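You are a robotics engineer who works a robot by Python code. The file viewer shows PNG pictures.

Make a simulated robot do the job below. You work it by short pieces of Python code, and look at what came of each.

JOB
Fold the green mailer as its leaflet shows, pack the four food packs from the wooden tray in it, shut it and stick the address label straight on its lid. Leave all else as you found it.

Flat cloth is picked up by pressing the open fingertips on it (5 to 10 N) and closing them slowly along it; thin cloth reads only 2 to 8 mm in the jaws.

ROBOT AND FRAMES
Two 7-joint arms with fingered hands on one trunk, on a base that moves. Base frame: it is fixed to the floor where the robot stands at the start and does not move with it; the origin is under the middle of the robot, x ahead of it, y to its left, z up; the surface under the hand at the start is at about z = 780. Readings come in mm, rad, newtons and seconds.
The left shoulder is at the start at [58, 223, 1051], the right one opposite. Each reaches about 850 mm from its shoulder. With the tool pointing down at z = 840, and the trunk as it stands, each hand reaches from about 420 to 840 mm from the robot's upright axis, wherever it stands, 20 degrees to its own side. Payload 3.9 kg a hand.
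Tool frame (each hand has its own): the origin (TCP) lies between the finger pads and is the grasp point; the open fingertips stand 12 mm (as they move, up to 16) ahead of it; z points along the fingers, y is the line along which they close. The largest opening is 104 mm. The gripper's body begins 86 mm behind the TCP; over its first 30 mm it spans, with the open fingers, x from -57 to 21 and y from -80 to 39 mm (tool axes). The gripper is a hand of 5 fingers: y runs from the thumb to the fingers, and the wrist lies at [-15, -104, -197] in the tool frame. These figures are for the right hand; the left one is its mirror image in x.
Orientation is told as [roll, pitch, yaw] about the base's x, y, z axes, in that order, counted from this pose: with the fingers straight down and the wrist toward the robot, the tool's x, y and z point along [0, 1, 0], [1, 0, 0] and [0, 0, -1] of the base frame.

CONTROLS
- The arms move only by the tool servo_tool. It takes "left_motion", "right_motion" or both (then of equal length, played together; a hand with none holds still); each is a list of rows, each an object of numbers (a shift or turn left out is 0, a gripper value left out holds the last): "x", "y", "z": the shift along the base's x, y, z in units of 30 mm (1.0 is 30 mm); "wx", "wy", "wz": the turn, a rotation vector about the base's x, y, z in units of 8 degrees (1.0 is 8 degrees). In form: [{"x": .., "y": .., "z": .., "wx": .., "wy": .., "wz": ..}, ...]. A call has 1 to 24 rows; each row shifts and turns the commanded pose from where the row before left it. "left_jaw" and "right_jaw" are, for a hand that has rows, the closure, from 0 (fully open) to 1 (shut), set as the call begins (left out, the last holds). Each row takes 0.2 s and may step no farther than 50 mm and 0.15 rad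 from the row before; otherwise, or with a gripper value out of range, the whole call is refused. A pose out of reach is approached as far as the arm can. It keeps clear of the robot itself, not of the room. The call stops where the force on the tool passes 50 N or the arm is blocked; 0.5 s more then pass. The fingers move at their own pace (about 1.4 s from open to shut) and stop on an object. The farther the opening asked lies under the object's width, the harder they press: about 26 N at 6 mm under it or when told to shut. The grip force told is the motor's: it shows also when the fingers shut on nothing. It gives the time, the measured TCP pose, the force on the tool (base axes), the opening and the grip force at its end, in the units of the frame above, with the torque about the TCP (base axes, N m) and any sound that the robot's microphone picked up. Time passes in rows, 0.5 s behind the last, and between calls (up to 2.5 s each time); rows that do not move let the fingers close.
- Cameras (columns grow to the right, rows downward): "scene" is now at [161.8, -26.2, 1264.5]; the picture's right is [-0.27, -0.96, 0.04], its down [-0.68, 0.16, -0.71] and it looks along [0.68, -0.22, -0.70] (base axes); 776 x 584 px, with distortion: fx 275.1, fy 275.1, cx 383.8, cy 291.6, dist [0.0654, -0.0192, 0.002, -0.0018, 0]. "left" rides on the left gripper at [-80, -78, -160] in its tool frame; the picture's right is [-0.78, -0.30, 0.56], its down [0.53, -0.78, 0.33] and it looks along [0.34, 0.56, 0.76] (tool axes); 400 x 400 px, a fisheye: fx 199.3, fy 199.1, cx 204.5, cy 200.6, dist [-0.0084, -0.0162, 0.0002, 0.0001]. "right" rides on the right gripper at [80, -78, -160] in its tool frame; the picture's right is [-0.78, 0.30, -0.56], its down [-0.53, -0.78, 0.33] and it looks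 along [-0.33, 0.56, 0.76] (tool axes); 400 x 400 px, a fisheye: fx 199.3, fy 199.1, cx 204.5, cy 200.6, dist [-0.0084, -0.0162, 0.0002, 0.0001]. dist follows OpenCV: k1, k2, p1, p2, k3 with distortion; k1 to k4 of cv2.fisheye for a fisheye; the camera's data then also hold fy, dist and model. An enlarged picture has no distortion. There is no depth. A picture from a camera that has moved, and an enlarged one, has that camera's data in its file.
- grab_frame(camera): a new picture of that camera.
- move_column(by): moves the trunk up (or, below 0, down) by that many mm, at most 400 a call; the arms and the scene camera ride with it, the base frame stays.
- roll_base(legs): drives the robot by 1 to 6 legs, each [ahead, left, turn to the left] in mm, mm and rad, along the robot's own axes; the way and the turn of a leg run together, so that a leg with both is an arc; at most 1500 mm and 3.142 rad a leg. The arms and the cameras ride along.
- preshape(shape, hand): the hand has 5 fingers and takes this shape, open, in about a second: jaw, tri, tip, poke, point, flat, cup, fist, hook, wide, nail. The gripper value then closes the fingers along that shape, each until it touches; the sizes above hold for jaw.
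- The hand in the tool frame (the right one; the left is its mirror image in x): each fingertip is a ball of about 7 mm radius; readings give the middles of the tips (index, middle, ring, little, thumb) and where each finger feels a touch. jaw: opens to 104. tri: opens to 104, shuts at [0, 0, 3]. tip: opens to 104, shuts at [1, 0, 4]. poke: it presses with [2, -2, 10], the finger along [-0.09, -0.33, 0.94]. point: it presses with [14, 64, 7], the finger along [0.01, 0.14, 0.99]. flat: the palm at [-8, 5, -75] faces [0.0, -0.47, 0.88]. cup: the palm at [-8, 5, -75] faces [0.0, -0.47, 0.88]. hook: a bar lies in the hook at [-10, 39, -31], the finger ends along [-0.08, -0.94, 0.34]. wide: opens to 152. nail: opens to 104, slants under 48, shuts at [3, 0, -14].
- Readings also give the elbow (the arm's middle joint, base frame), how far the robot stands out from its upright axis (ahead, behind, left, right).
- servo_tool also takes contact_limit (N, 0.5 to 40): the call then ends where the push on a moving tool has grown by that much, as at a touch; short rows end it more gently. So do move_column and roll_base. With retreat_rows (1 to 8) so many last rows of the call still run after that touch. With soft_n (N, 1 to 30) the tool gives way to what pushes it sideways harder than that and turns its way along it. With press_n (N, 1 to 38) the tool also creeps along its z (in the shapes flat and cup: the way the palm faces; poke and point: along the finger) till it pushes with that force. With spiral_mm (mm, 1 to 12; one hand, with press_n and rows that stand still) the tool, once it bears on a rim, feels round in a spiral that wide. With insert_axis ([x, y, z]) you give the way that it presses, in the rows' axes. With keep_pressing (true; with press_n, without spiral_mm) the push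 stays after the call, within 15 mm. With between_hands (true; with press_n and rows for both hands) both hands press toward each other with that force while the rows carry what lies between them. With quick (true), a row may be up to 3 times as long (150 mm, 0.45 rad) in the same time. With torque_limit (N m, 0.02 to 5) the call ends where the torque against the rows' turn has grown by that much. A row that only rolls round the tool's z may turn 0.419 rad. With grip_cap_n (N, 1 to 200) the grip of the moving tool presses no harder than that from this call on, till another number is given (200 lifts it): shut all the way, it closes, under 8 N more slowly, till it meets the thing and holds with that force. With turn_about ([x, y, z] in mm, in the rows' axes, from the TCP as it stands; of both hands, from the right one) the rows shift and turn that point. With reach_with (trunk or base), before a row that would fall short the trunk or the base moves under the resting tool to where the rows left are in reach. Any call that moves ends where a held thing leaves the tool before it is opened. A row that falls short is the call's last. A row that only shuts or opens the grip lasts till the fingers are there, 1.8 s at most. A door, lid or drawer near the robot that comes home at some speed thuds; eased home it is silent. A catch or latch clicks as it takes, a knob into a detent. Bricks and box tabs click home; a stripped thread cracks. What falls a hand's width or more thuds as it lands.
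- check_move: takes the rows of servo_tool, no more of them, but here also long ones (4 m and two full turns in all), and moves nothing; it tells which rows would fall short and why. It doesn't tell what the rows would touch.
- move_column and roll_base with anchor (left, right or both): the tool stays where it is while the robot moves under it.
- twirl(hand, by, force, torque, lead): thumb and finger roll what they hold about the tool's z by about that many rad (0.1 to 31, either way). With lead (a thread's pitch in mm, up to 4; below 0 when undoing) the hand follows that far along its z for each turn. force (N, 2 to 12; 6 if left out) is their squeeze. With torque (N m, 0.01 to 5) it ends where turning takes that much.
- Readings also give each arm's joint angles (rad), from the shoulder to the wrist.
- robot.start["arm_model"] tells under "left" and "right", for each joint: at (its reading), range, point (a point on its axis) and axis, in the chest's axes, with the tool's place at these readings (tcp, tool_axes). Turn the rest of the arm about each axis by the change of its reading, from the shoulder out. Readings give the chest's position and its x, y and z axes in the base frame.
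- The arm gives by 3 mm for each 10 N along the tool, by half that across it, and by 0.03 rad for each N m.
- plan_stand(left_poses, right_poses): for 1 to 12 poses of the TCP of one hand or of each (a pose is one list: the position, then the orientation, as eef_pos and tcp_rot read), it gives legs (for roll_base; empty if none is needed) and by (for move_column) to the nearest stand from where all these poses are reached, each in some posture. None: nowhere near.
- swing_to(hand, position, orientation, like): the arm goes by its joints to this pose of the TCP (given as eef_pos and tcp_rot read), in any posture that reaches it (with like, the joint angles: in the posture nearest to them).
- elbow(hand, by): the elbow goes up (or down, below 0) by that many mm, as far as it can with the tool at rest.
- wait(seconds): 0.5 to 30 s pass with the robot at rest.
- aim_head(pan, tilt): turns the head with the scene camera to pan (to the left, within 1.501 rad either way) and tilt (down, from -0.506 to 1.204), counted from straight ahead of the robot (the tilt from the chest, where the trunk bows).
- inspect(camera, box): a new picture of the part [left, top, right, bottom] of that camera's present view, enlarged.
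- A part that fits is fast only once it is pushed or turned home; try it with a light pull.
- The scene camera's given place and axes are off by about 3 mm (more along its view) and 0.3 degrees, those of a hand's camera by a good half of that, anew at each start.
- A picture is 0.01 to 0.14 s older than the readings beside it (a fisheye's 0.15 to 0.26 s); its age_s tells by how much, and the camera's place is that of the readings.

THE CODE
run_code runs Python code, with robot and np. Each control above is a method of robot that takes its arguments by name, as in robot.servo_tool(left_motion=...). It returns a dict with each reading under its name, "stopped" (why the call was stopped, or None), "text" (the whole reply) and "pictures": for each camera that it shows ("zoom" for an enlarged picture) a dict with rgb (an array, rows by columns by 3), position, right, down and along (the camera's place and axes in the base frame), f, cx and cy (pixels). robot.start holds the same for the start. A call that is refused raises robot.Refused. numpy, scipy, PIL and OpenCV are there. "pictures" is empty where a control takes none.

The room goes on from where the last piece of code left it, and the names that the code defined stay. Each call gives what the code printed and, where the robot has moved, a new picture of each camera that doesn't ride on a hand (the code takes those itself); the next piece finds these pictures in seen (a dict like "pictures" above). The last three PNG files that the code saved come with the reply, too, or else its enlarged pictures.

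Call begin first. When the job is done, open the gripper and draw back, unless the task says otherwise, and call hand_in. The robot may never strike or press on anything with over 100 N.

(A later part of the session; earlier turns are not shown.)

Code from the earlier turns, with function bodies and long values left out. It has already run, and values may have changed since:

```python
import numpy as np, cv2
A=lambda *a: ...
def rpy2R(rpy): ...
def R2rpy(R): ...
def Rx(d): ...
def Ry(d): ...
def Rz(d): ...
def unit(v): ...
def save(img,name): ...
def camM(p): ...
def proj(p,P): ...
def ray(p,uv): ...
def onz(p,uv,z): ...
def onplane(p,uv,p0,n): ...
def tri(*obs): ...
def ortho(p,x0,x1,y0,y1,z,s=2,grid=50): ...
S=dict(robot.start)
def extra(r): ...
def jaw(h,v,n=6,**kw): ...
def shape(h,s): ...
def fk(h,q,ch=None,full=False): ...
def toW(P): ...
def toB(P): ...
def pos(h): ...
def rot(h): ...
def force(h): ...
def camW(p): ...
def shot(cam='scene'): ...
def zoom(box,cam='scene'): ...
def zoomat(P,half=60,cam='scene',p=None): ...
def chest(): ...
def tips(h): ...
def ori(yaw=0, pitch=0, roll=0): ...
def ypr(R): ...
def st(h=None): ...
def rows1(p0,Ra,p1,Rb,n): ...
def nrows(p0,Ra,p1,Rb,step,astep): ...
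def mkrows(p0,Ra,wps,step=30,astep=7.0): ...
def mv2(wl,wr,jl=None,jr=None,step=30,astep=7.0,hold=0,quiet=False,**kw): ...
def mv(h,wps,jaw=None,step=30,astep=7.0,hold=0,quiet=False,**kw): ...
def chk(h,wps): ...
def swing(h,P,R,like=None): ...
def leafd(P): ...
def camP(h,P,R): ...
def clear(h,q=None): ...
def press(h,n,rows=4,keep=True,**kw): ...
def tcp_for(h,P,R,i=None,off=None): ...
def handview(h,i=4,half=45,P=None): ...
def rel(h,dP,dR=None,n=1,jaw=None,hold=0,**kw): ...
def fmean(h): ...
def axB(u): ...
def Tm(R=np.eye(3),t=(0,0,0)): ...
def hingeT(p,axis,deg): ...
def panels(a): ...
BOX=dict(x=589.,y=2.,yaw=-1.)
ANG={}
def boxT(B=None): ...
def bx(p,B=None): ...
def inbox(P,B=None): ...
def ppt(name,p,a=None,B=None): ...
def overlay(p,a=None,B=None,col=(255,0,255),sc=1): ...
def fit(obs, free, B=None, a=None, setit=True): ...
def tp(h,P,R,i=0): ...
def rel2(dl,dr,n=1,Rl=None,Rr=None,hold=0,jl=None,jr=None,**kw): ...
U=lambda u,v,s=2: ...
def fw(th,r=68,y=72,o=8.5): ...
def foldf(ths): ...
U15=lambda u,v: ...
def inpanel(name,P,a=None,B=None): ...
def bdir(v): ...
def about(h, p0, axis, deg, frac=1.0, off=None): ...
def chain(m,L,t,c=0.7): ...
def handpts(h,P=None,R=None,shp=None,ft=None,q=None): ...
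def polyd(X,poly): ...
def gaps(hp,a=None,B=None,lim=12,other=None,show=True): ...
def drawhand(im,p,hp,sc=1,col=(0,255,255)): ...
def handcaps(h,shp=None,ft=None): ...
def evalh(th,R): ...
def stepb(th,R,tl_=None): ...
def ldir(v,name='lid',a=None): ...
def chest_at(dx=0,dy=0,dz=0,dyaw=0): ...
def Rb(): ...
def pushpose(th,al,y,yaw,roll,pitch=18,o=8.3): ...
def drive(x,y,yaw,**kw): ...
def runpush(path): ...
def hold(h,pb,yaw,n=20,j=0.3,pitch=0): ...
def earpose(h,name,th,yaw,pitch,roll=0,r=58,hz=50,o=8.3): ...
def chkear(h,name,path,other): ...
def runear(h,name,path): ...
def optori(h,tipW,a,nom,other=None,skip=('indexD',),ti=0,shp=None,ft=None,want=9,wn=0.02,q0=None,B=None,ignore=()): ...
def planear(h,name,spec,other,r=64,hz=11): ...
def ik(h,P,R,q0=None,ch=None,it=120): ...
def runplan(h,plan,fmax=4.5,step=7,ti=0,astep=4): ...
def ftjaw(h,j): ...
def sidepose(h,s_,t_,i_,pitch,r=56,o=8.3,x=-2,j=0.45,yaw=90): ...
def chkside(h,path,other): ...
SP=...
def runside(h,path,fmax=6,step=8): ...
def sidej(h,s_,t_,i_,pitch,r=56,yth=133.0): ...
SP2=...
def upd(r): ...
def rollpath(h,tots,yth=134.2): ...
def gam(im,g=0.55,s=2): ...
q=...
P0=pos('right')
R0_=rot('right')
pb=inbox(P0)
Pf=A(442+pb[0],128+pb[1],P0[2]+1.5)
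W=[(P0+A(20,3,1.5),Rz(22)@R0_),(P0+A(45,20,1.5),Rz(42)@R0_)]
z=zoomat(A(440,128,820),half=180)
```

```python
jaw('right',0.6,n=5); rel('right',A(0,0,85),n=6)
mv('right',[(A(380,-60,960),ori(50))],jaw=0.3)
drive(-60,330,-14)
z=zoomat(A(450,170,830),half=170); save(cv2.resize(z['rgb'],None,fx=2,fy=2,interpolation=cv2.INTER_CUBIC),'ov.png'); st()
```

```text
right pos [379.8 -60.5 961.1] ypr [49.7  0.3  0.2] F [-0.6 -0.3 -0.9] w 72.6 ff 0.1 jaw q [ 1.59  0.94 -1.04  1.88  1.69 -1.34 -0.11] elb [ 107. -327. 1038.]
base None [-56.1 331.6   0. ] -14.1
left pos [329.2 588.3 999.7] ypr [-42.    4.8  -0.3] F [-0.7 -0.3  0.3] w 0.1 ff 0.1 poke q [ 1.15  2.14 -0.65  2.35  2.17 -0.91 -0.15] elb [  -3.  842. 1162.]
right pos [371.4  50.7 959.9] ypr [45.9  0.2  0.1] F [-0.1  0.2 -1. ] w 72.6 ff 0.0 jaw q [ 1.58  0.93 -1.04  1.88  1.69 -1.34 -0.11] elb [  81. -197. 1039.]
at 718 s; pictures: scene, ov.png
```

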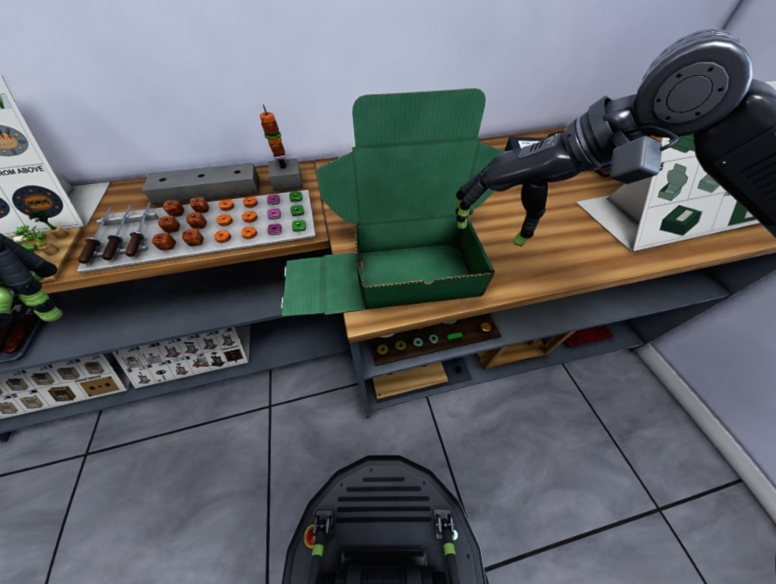

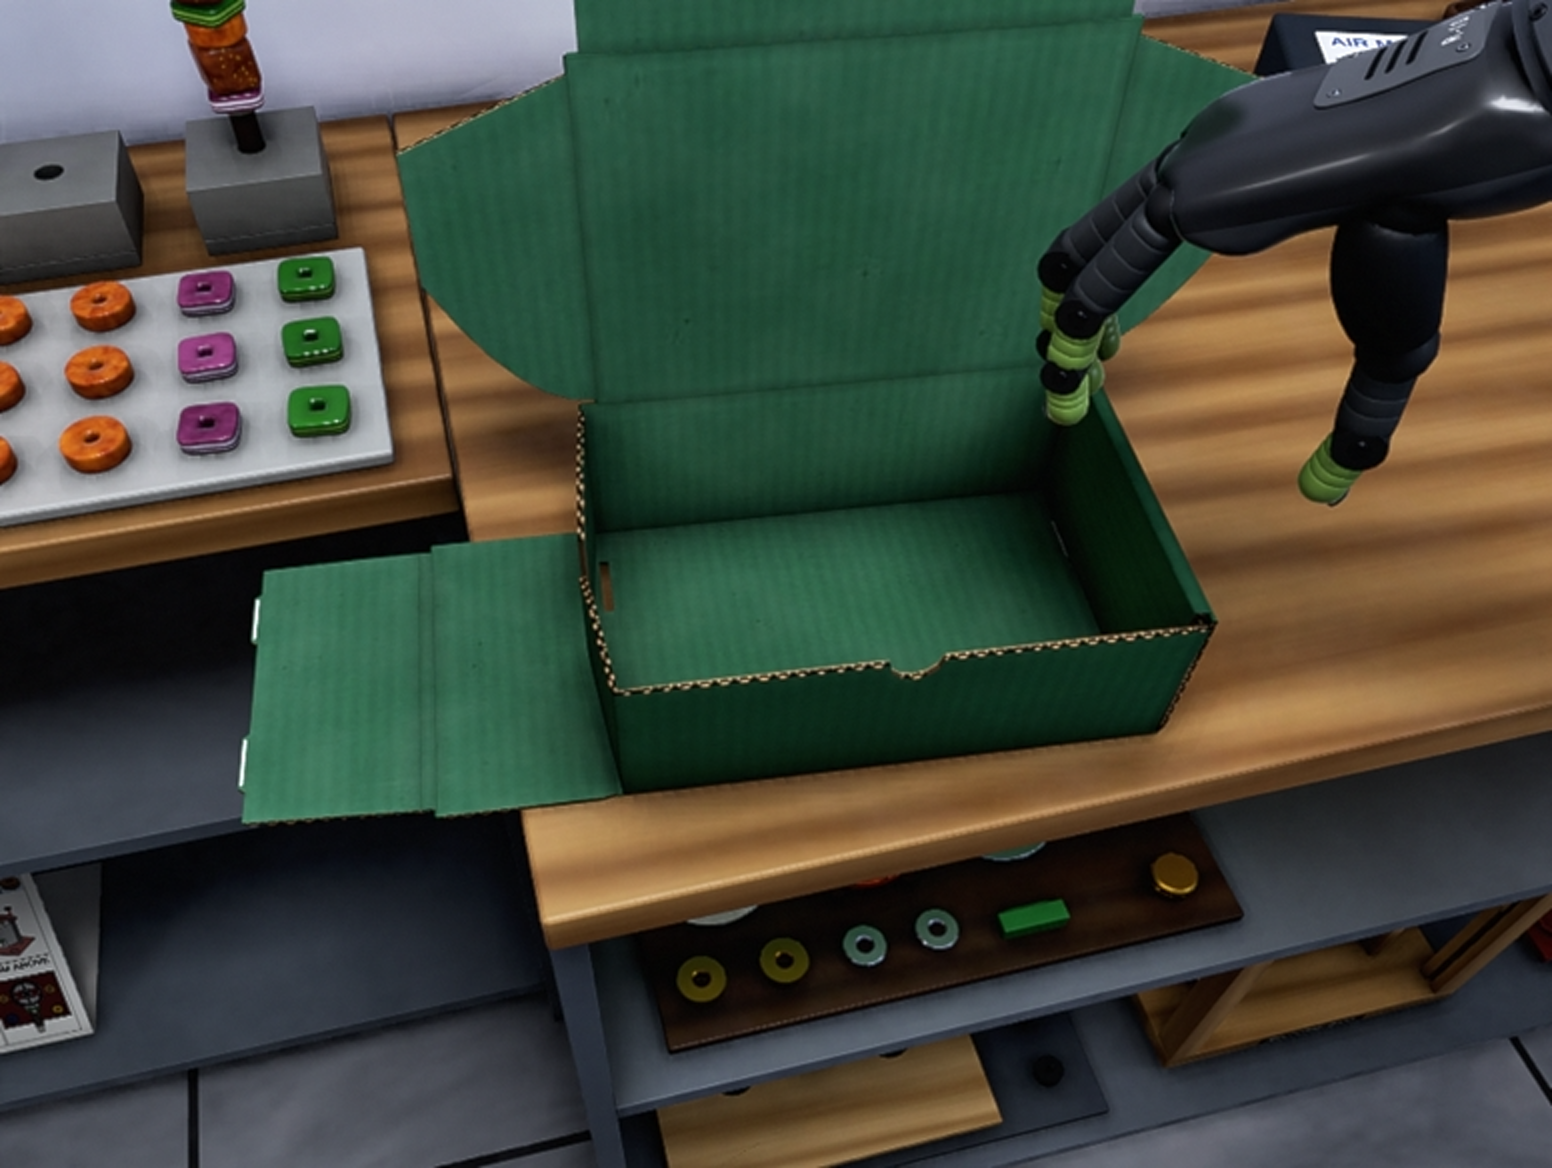

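```python
import inspect as _ins
obs=[(z,'iL',(-74.5,286.5),U(243,822)),(z,'iL',(74.5,286.5),U(264,571)),(z,'sL',(-81.5,203.5),U(436,815)),(z,'sL',(81.5,203.5),U(431,547)),(z,'f',(-158.5,121.5),U(614,692)),(z,'b',(158.5,121.5),U(581,405)),(z,'lid',(313,113),U(565,55)),(z,'lid',(313,-113),U(1143,15)),(z,'sR',(-81.5,-203.5),U(1215,622)),(z,'dL',(283,182.5),U(397,153))]
```

```text
at 718 s; pictures: none, as the robot has not moved
```

```python
BOX.update(x=455,y=132,yaw=-6)
fit(obs,['x','y','yaw','sL','dL','lid'])
print(BOX,ANG)
p=zoomat(bx([0,60,40]),130)
save(overlay(p,sc=2),'ov.png') if False else None
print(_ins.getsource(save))
```

```text
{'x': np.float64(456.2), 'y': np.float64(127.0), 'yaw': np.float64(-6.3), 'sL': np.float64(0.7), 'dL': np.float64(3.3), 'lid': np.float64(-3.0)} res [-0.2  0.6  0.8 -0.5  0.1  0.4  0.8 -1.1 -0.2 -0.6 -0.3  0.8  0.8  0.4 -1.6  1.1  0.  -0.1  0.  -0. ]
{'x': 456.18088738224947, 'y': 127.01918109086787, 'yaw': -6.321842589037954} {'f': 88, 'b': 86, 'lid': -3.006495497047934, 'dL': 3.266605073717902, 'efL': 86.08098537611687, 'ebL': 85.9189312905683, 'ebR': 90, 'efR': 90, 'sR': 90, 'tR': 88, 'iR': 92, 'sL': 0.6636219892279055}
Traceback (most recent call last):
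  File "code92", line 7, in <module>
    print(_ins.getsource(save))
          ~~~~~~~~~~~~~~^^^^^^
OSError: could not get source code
at 718 s; pictures: 695_zoom.png
```

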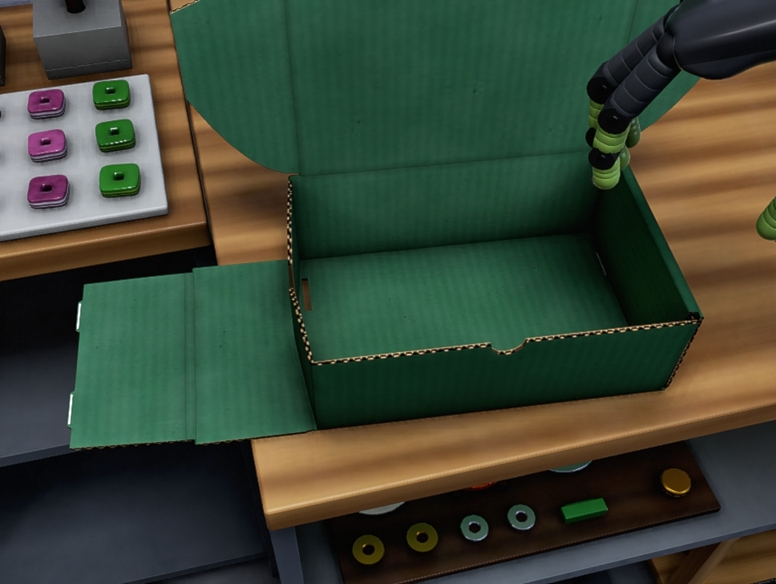

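```python
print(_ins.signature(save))
st('left');st('right')
Rh=Rb()@ori(62,0)
oth=handpts('right',bx([-5,-30,13]),Rh,'jaw',ftjaw('right',0.3))
print(gaps(oth,lim=15))
print(SP,SP2)
chkside('left',SP+SP2,oth)
```

```text
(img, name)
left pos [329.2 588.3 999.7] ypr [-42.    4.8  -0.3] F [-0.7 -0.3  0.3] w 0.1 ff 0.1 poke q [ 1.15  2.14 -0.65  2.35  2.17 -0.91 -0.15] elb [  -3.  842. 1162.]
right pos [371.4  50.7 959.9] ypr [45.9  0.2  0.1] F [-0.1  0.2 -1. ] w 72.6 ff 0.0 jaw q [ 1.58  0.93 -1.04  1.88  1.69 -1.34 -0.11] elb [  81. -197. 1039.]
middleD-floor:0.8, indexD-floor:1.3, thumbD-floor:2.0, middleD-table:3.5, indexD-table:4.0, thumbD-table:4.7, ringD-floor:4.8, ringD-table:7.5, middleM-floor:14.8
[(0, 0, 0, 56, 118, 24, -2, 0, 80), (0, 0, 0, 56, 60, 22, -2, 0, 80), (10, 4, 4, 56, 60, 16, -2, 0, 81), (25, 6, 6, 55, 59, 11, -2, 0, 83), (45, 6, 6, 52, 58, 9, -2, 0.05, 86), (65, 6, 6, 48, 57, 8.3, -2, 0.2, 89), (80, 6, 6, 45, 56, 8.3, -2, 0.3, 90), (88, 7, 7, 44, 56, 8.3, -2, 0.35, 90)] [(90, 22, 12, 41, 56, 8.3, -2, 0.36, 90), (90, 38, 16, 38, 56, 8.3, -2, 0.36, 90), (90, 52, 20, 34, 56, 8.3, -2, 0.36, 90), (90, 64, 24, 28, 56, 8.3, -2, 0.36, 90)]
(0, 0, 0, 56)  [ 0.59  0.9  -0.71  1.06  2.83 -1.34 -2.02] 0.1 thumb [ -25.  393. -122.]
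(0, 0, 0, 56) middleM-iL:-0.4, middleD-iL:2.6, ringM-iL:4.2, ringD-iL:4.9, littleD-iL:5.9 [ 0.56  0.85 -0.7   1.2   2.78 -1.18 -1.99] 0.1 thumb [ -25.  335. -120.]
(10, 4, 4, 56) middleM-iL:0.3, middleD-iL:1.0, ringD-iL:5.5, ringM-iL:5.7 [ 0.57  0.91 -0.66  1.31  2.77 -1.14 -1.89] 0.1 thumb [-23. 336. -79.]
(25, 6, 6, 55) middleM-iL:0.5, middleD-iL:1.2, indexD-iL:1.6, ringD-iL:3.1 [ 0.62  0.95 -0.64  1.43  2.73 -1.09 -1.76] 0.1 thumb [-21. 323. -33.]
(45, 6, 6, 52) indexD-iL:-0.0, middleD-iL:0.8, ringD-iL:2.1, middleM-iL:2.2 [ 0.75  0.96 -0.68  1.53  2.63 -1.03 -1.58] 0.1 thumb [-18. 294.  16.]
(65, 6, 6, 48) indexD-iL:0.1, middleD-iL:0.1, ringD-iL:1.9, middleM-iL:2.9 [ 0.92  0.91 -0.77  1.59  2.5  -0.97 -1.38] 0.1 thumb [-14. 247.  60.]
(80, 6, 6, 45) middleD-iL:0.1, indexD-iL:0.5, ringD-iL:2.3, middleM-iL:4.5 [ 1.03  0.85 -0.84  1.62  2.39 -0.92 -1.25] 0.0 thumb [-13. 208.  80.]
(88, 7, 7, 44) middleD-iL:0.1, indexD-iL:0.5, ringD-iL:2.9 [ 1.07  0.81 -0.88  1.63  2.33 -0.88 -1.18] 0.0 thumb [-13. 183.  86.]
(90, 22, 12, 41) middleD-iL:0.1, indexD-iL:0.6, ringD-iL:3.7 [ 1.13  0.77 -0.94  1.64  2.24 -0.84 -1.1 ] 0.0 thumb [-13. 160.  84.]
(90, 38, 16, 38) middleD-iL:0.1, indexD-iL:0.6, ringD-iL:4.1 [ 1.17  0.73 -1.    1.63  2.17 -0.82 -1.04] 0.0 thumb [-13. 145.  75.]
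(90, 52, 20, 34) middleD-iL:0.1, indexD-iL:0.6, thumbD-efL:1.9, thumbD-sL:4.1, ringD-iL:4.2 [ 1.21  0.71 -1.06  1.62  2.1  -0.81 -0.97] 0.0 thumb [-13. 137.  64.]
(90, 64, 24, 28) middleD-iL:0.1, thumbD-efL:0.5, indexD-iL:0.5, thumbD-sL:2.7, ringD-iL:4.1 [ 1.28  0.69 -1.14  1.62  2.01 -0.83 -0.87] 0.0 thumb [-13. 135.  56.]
at 718 s; pictures: none, as the robot has not moved
```

```python
hold('right',(-5,-30),62,n=24)
shape('left','jaw')
P,R,a,ft=sidepose('left',*SP[0])
print(P)
chk('left',[(P+A(0,0,90),R),(P,R)])
```

```text
hold gaps middleD-floor:0.3, indexD-floor:1.2, thumbD-floor:2.4, middleD-table:3.0, indexD-table:3.9, ringD-floor:4.0, thumbD-table:5.1, ringD-table:6.7
STOPPED stopped in row 8 (right hand): the force on the tool changed by as much as was asked; the commanded pose now lies on the row's line, as far along as the tool got
right pos [448.1  98.9 793.9] ypr [55.4  0.3 -0.7] F [-0.8  0.4 22.7] w 74.3 ff 0.1 jaw q [ 1.33  0.67 -1.18  1.57  1.51 -1.1  -0.44] elb [ 138. -146.  955.]
[[10.4, 45.9, 11.2], [-6.7, 43.3, 12.0], None, None, [3.5, -50.4, 11.5]]
[477.   488.77 710.82]
left hand would fall short: row 1, 2 (row 1: joint 3, 5 at its end (1 is at the shoulder); short by 90.0 mm and 0.401 rad; another posture of the arm reaches the last pose; with reach_with the robot looks for a place from which the rows are in reach)
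left fingertips at the last pose, as now bent (base frame): [[564.0, 429.0, 756.0], [581.0, 426.0, 754.0], [597.0, 426.0, 757.0], [615.0, 441.0, 764.0], [578.0, 493.0, 661.0]]
at 729 s; pictures: scene
```

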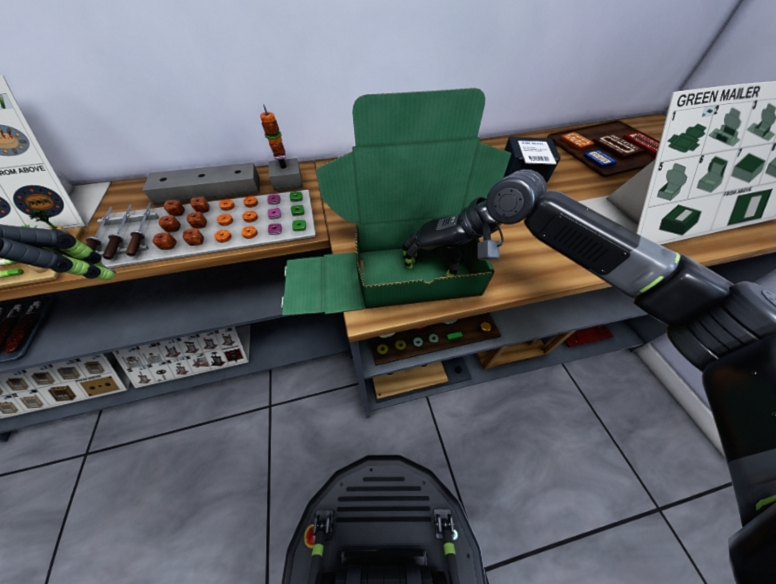

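```python
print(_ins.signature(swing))
P,R,a,ft=sidepose('left',*SP[0])
P1=A(380,540,920)
q,e1,e2,pts=ik('left',P1,R,np.array([0.59,0.9,-0.71,1.06,2.83,-1.34,-2.02]));print(q.round(2),e1,e2,np.round(pts[3]))
print(robot.start['arm_model']['left'])
```

```text
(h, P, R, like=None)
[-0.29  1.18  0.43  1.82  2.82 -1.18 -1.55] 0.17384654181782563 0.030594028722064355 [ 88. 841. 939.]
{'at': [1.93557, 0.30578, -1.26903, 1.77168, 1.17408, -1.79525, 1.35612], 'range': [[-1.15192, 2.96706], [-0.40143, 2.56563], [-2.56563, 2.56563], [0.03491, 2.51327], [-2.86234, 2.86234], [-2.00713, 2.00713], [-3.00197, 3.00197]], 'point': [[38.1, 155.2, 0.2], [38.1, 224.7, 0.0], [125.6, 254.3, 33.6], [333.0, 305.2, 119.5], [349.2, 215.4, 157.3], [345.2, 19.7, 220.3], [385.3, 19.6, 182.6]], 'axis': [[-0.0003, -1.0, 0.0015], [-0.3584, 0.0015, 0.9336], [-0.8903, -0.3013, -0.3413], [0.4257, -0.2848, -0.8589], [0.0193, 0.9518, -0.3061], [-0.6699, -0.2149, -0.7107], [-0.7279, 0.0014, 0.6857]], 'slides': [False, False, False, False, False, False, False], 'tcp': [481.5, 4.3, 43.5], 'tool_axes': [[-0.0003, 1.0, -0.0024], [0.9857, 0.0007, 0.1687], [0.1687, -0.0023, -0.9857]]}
at 729 s; pictures: none, as the robot has not moved
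```

```python
P1=A(450,520,900); R1=Rb()@ori(-80,45)
q,e1,e2,pts=ik('left',P1,R1,np.array([0.8,1.0,-0.7,1.5,2.6,-1.1,-1.5]));print(q.round(2),e1,e2,np.round(pts[3]))
swing('left',P1,R1,like=[float(v) for v in q]); st('left'); st('right')
wp=[(sidepose('left',*SP[0])[0]+A(0,0,90),R)]+[sidepose('left',*p)[:2] for p in SP+SP2]
chk('left',wp)
```

```text
[ 0.53  1.37 -0.47  1.64  2.83 -1.09 -1.58] 0.011260126269632544 0.0017347122457422 [167. 835. 992.]
left pos [450.8 520.6 901.3] ypr [-86.3  45.1   0.2] F [-0.   0.2  0. ] w 97.8 ff 0.1 jaw q [ 0.48  1.36 -0.41  1.64  2.81 -1.1  -1.58] elb [168. 831. 988.]
left pos [450.8 520.6 901.3] ypr [-86.3  45.1   0.2] F [-0.   0.2  0. ] w 97.8 ff 0.1 jaw q [ 0.48  1.36 -0.41  1.64  2.81 -1.1  -1.58] elb [168. 831. 988.]
right pos [448.5  98.1 794.3] ypr [55.5  0.6 -0.7] F [-1.3 -0.6 24.1] w 72.6 ff 0.6 jaw q [ 1.32  0.67 -1.18  1.57  1.52 -1.09 -0.45] elb [ 135. -145.  961.]
every row is in reach
left fingertips at the last pose, as now bent (base frame): [[478.0, 162.0, 882.0], [494.0, 156.0, 881.0], [510.0, 152.0, 885.0], [528.0, 158.0, 901.0], [515.0, 261.0, 828.0]]
at 734 s; pictures: scene
```

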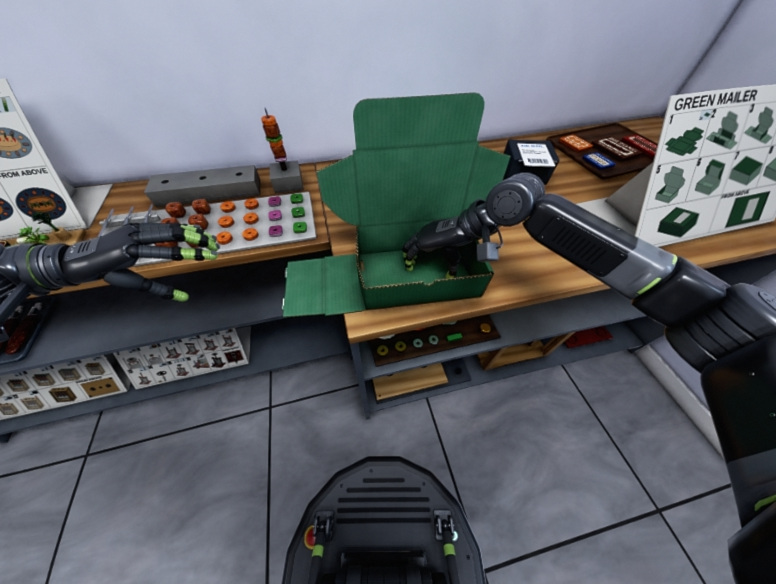

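```python
P,R,a,ft=sidepose('left',*SP[0])
mv('left',[(P+A(0,0,90),R)],jaw=0,quiet=True)
mv('left',[(P,R)],step=15,contact_limit=4,hold=2)
runside('left',SP[1:2])
p=zoomat(bx([0,200,0]),110); save(overlay(p,sc=2),'ov.png')
```

```text
left pos [477.5 488.2 710.8] ypr [-86.   56.1  -0. ] F [0.2 0.7 0. ] w 97.7 ff 0.1 jaw q [ 0.44  0.73 -0.26  1.07  2.45 -1.44 -1.83] elb [185. 722. 822.]
(0, 0, 0) [ -4.6 269.5 -22.5] [ -26.2  334.5 -119. ] F [-0.1  0.3 -0.5] [1]
at 744 s; pictures: scene, ov.png
```

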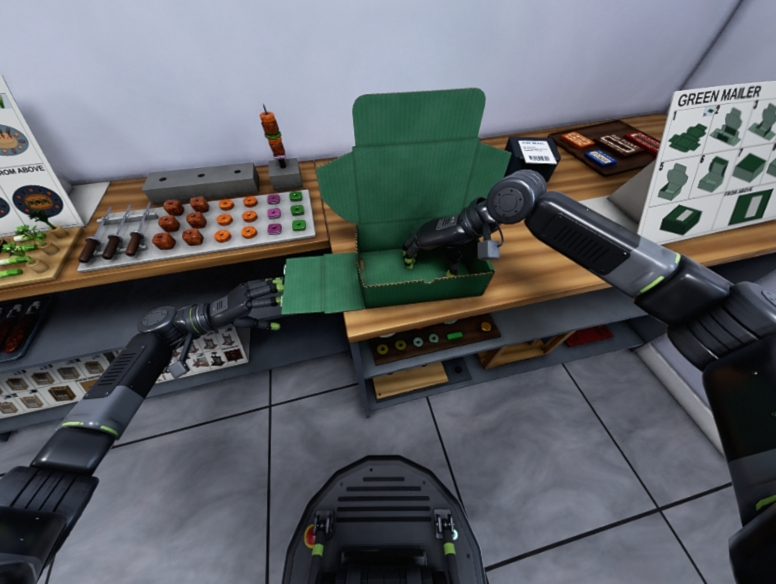

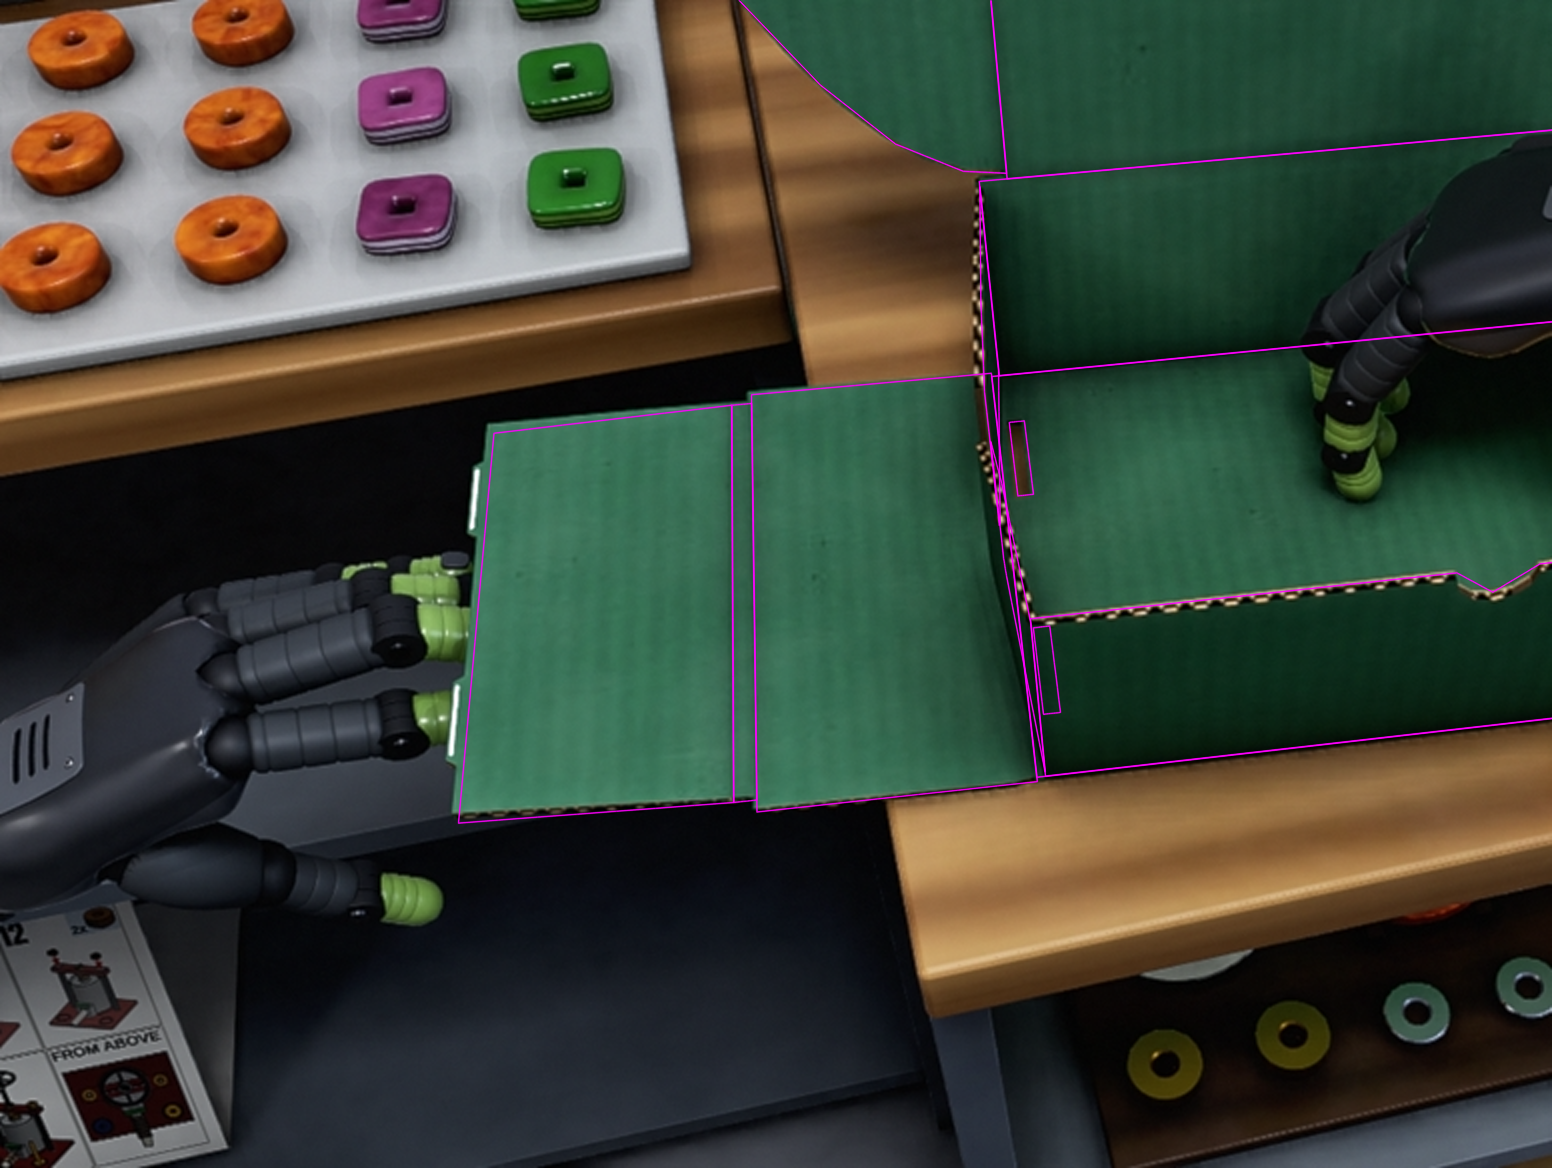

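```python
ok=runside('left',SP[2:],fmax=7)
a=dict(ANG);a.update(sL=88,tL=7,iL=7)
p=zoomat(bx([0,120,70]),110); save(overlay(p,a,sc=2),'ov.png')
```

```text
(10, 4, 4) [ -0.9 271.3  20.9] [-21.9 336.5 -75.6] F [ 0.2  0.1 -0.9] [1]
(25, 6, 6) [ -2.  253.7  61.9] [-19.8 321.9 -33.1] F [ 0.3  0.4 -0.3] [1]
(45, 6, 6) [ -1.5 225.7 106.7] [-17.4 296.5  17. ] F [ 0.2  0.7 -0.4] [0]
(65, 6, 6) [ -3.8 179.3 134.1] [-15.9 245.6  61.6] F [ 0.2  0.8 -0.1] [0, 1]
(80, 6, 6) [ -0.2 145.9 139. ] [-10.7 208.   78.9] F [ 0.1  0.7 -0.5] [0]
(88, 7, 7) [ -4.3 121.4 143.2] [-15.2 182.2  86.6] F [-0.3  0.3 -0.5] [0]
at 757 s; pictures: scene, ov.png
```

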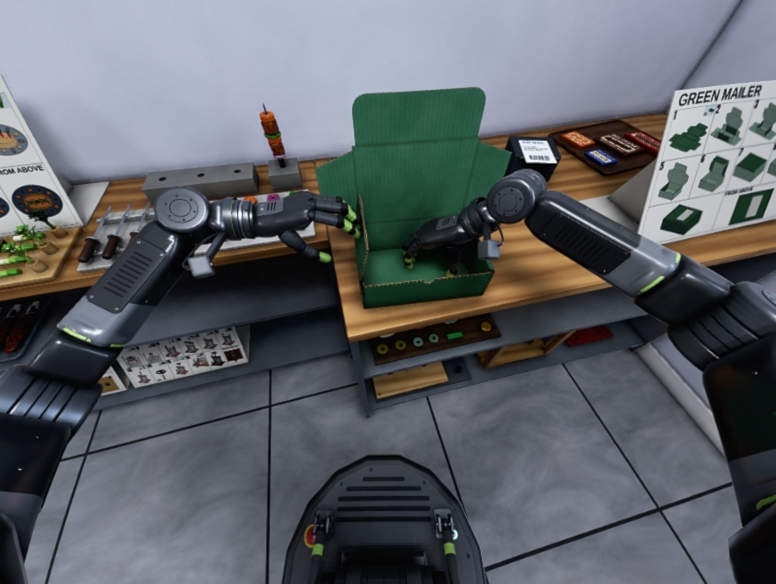

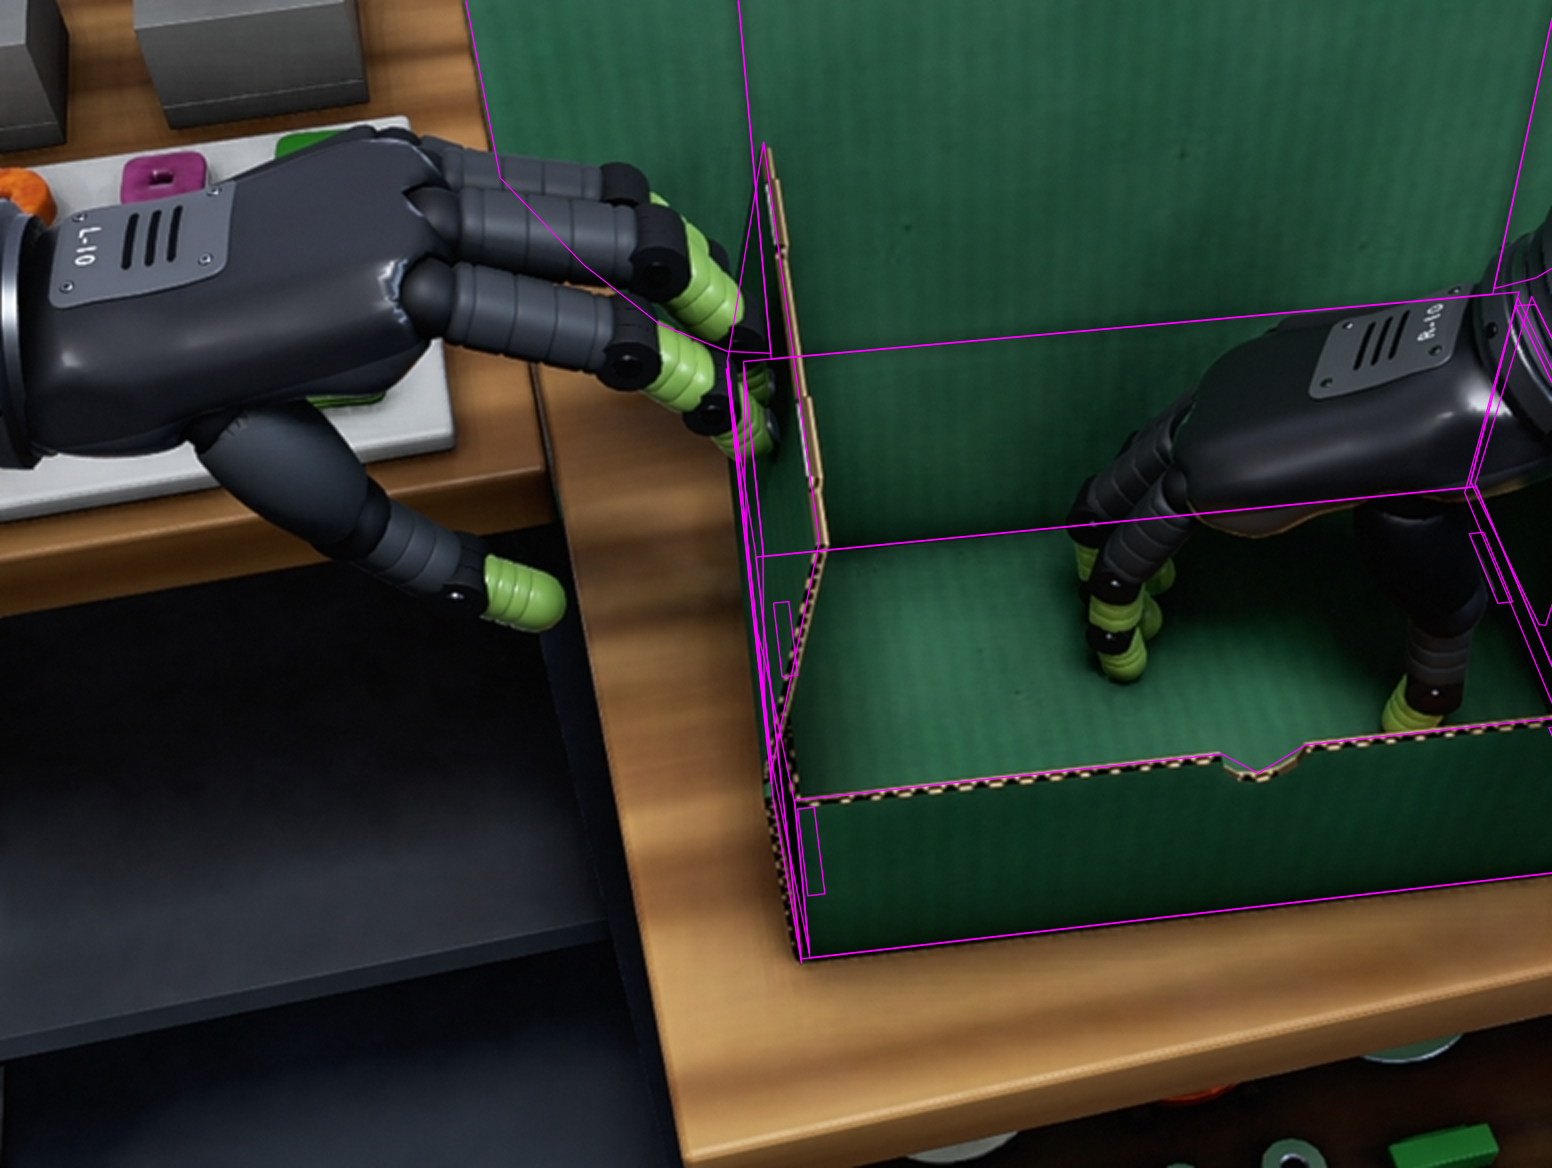

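```python
ok=runside('left',SP2,fmax=8)
a=dict(ANG);a.update(sL=90,tL=64,iL=24)
p=zoomat(bx([0,90,60]),90); save(overlay(p,a,sc=2),'ov.png')
oth=handpts('right')
RP=rollpath('left',[96,104,112,120,128,136,144,152,158,164,169,174,179]); chkside('left',RP,oth)
```

```text
(90, 22, 12) [ -1.  98. 135.] [-12.2 158.7  82.6] F [0.1 2.1 0.2] [0]
(90, 38, 16) [ -3.4  80.8 126.6] [-14.5 144.4  77.8] F [0.5 1.9 1. ] [1]
(90, 52, 20) [  0.   66.6 111.3] [-11.5 134.9  64.8] F [-0.2  1.3  1.5] [1]
(90, 64, 24) [-1.5 60.5 92.5] [-12.6 132.   55.8] F [ 0.9 -0.4  1.8] [1]
(90, 68.4, 27.6, 25.333333333333332) thumbD-efL:0.1, middleD-iL:0.1, indexD-iL:0.5, thumbD-sL:2.3, ringD-iL:4.0 [ 1.13  0.6  -0.9   1.62  1.78 -1.   -0.77] 0.0 thumb [-13. 135.  51.]
(90, 72.9, 31.1, 22.666666666666668) thumbD-efL:0.1, middleD-iL:0.1, indexD-iL:0.5, thumbD-sL:2.3, ringD-iL:3.9 [ 1.16  0.59 -0.93  1.61  1.74 -1.02 -0.74] 0.0 thumb [-13. 135.  47.]
(90, 76.7, 35.3, 19.666666666666668) thumbD-efL:-0.0, middleD-iL:0.1, indexD-iL:0.5, thumbD-sL:2.2, ringD-iL:3.8 [ 1.18  0.59 -0.96  1.61  1.71 -1.04 -0.7 ] 0.0 thumb [-13. 135.  44.]
(90, 80.2, 39.8, 16.555555555555557) thumbD-efL:-0.1, middleD-iL:0.1, indexD-iL:0.4, thumbD-sL:2.1, ringD-iL:3.6 [ 1.21  0.58 -0.99  1.6   1.68 -1.07 -0.67] 0.0 thumb [-13. 135.  42.]
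(90, 83.1, 44.9, 13.666666666666666) thumbD-efL:-0.1, middleD-iL:0.1, indexD-iL:0.4, thumbD-sL:2.1, ringD-iL:3.4 [ 1.23  0.57 -1.01  1.6   1.65 -1.09 -0.64] 0.0 thumb [-13. 135.  39.]
(90, 85.3, 50.7, 11.0) thumbD-efL:-0.2, middleD-iL:0.1, indexD-iL:0.4, thumbD-sL:2.0, ringD-iL:3.1 [ 1.25  0.56 -1.04  1.59  1.62 -1.11 -0.62] 0.0 thumb [-13. 134.  37.]
(90, 87.2, 56.8, 8.444444444444445) thumbD-efL:-0.3, middleD-iL:0.1, indexD-iL:0.3, thumbD-sL:1.9, ringD-iL:2.8 [ 1.27  0.55 -1.06  1.59  1.6  -1.14 -0.59] 0.0 thumb [-13. 134.  34.]
(90, 88.2, 63.8, 6.222222222222222) thumbD-efL:-0.3, middleD-iL:0.1, indexD-iL:0.3, thumbD-sL:1.9, ringD-iL:2.5 [ 1.29  0.55 -1.08  1.58  1.58 -1.16 -0.58] 0.2 thumb [-13. 134.  33.]
(90, 89.0, 69.0, 4.555555555555555) thumbD-efL:-0.4, middleD-iL:0.1, indexD-iL:0.2, thumbD-sL:1.8, ringD-iL:2.3 [ 1.3   0.54 -1.09  1.58  1.57 -1.18 -0.56] 0.1 thumb [-13. 134.  31.]
(90, 89.3, 74.7, 3.6) thumbD-efL:-0.4, middleD-iL:0.1, indexD-iL:0.2, thumbD-sL:1.8, ringD-iL:1.9, littleD-iL:4.9 [ 1.3   0.54 -1.1   1.58  1.56 -1.19 -0.56] 0.0 thumb [-13. 134.  30.]
(90, 89.5, 79.5, 3.1) thumbD-efL:-0.4, middleD-iL:0.1, indexD-iL:0.2, ringD-iL:1.6, thumbD-sL:1.8, littleD-iL:3.7 [ 1.31  0.55 -1.1   1.58  1.56 -1.19 -0.56] 0.0 thumb [-13. 134.  29.]
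(90, 89.7, 84.3, 2.5999999999999996) thumbD-efL:-0.4, indexD-iL:0.1, middleD-iL:0.1, ringD-iL:1.3, thumbD-sL:1.8, littleD-iL:2.5 [ 1.31  0.55 -1.1   1.58  1.56 -1.2  -0.56] 0.0 thumb [-13. 134.  29.]
(90, 90.0, 89.0, 2.0999999999999996) thumbD-efL:-0.4, indexD-iL:0.1, middleD-iL:0.1, ringD-iL:1.0, littleD-iL:1.3, thumbD-sL:1.8 [ 1.31  0.55 -1.11  1.58  1.56 -1.2  -0.56] 0.0 thumb [-13. 134.  28.]
at 763 s; pictures: scene, ov.png
```

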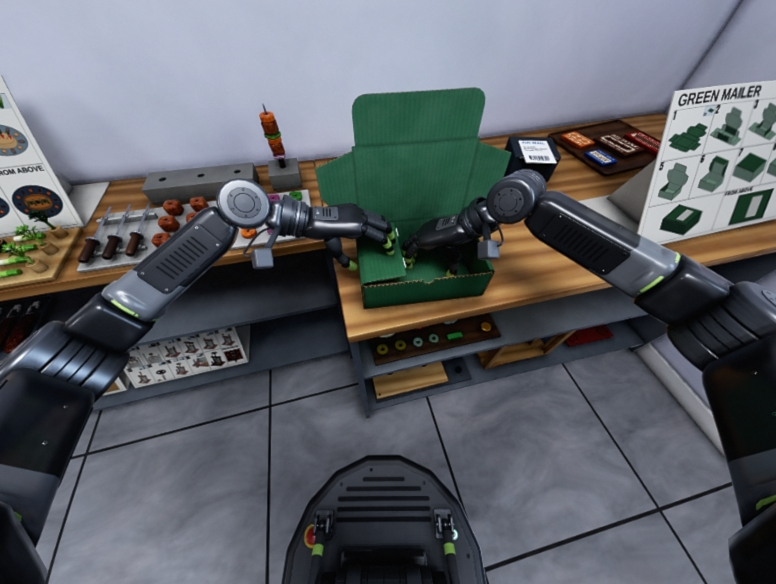

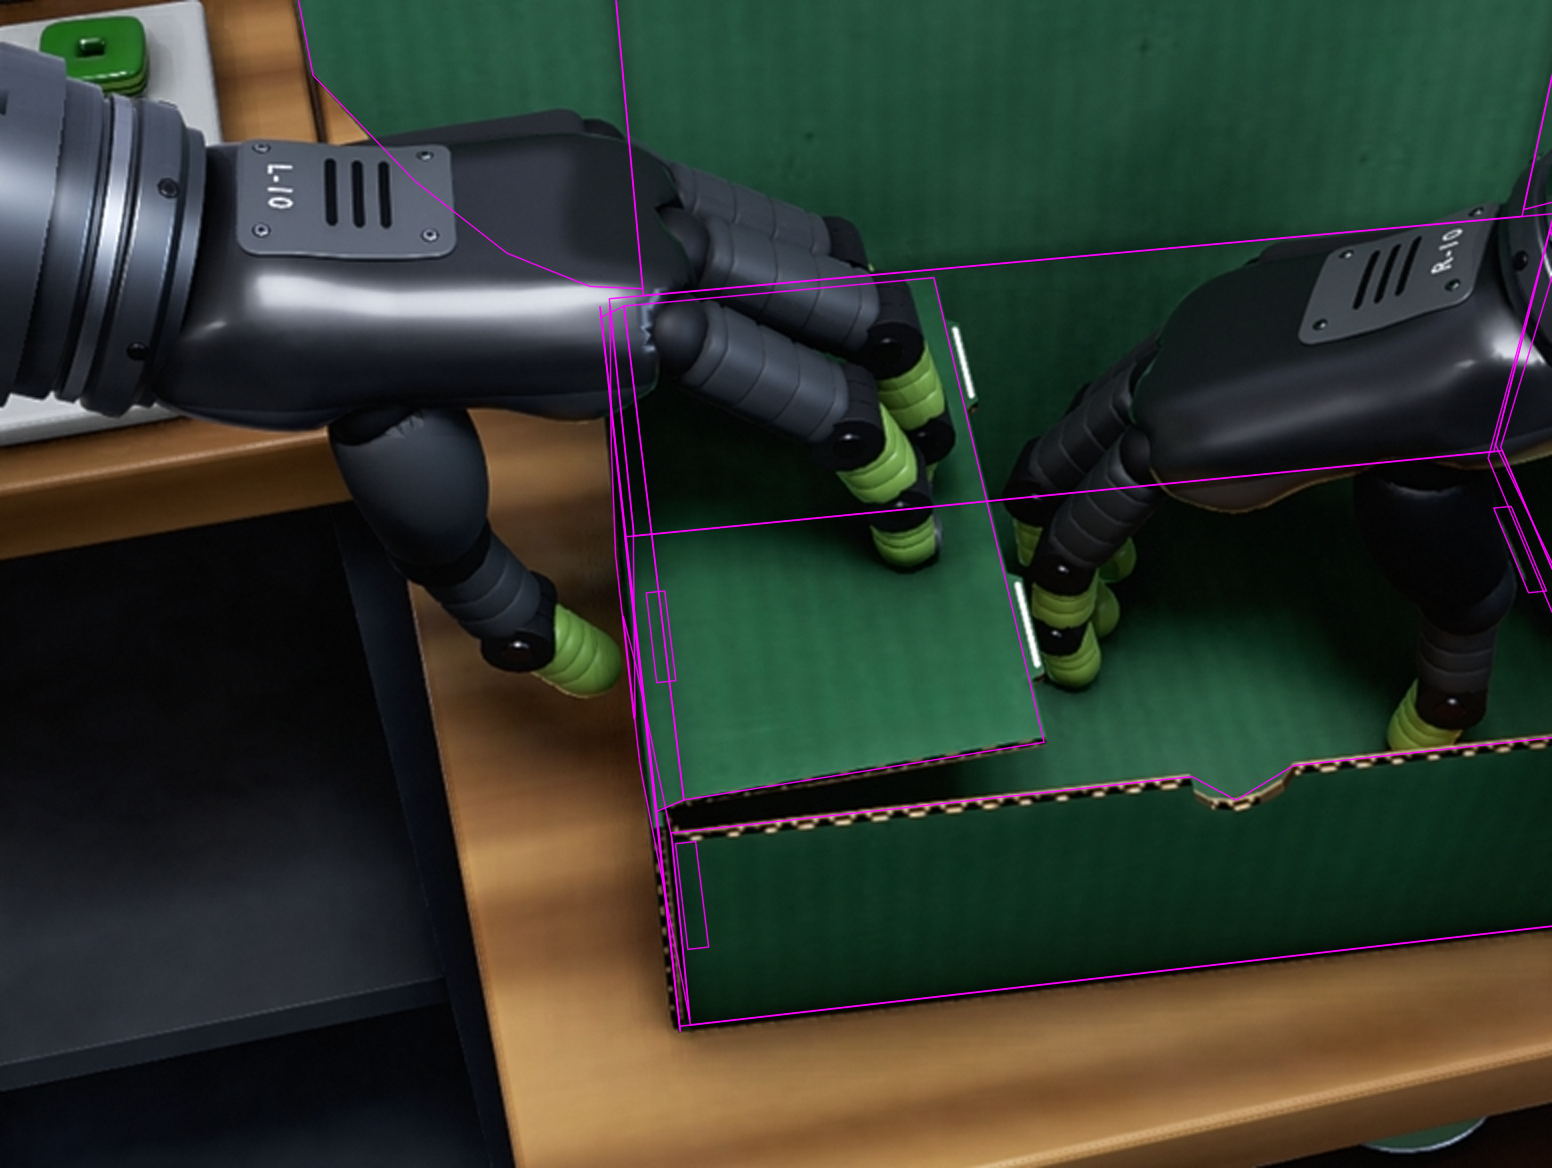

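```python
def rollpath2(h,tots,yth=134.2):
    out=[]
    for T in tots:
        t_=float(np.interp(T,[88,106,124,142,158,180],[64,74,82,87,89,90])); pitch=float(np.interp(T,[88,106,124,142,160,180],[28,22,15,9,4,2]))
        r=float(np.interp(T,[88,130,158,180],[56,54,56,61]))
        out.append((90,round(t_,1),round(T-t_,1),pitch,r,8.3,-2,sidej(h,90,t_,T-t_,pitch,r,yth),90))
    return out
RP=rollpath2('left',[96,104,112,120,128,136,144,152,158])
ok=runside('left',RP,fmax=10,step=6)
a=dict(ANG);a.update(sL=90,tL=89,iL=69)
p=zoomat(bx([0,90,50]),70); save(overlay(p,a,sc=2),'ov.png')
```

```text
(90, 68.4, 27.6) [-3.1 64.  83.6] [-15.2 136.2  50.4] F [0.3 0.2 2.1] [1]
(90, 72.9, 31.1) [-1.5 60.9 77.7] [-11.5 134.4  47.2] F [-0.1  0.5  1.5] [1]
(90, 76.7, 35.3) [-2.1 61.7 67.3] [-13.2 132.8  43.5] F [ 0.5 -0.5  1.9] [0, 1]
(90, 80.2, 39.8) [-1.7 66.6 61.4] [-12.8 137.1  41.6] F [-0.4 -0.6  1.6] [1]
(90, 83.1, 44.9) [-2.1 70.1 54. ] [-13.2 135.   39.2] F [-0.  -0.2  1.8] [0, 1]
(90, 85.3, 50.7) [-2.5 72.2 47.3] [-12.8 132.7  35.9] F [-0.1 -0.5  2.7] [0, 1]
(90, 87.2, 56.8) [-1.2 77.  39. ] [-11.5 133.5  31.1] F [ 0.2 -1.   1.9] [0, 1]
(90, 88.2, 63.8) [-4.4 86.3 34.7] [-15.3 132.6  32.3] F [ 0.6 -1.2  0.9] [0, 1]
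   > stopped in row 2 (left hand): the held thing left the tool; the commanded pose is now the measured one
STOPPED: stopped in row 2 (left hand): the held thing left the tool; the commanded pose is now the measured one
(90, 89.0, 69.0) [-3.8 87.  35.2] [-15.3 133.4  30. ] F [ 0.6 -1.7  0.1] [0, 1]
halted
at 773 s; pictures: scene, ov.png
```

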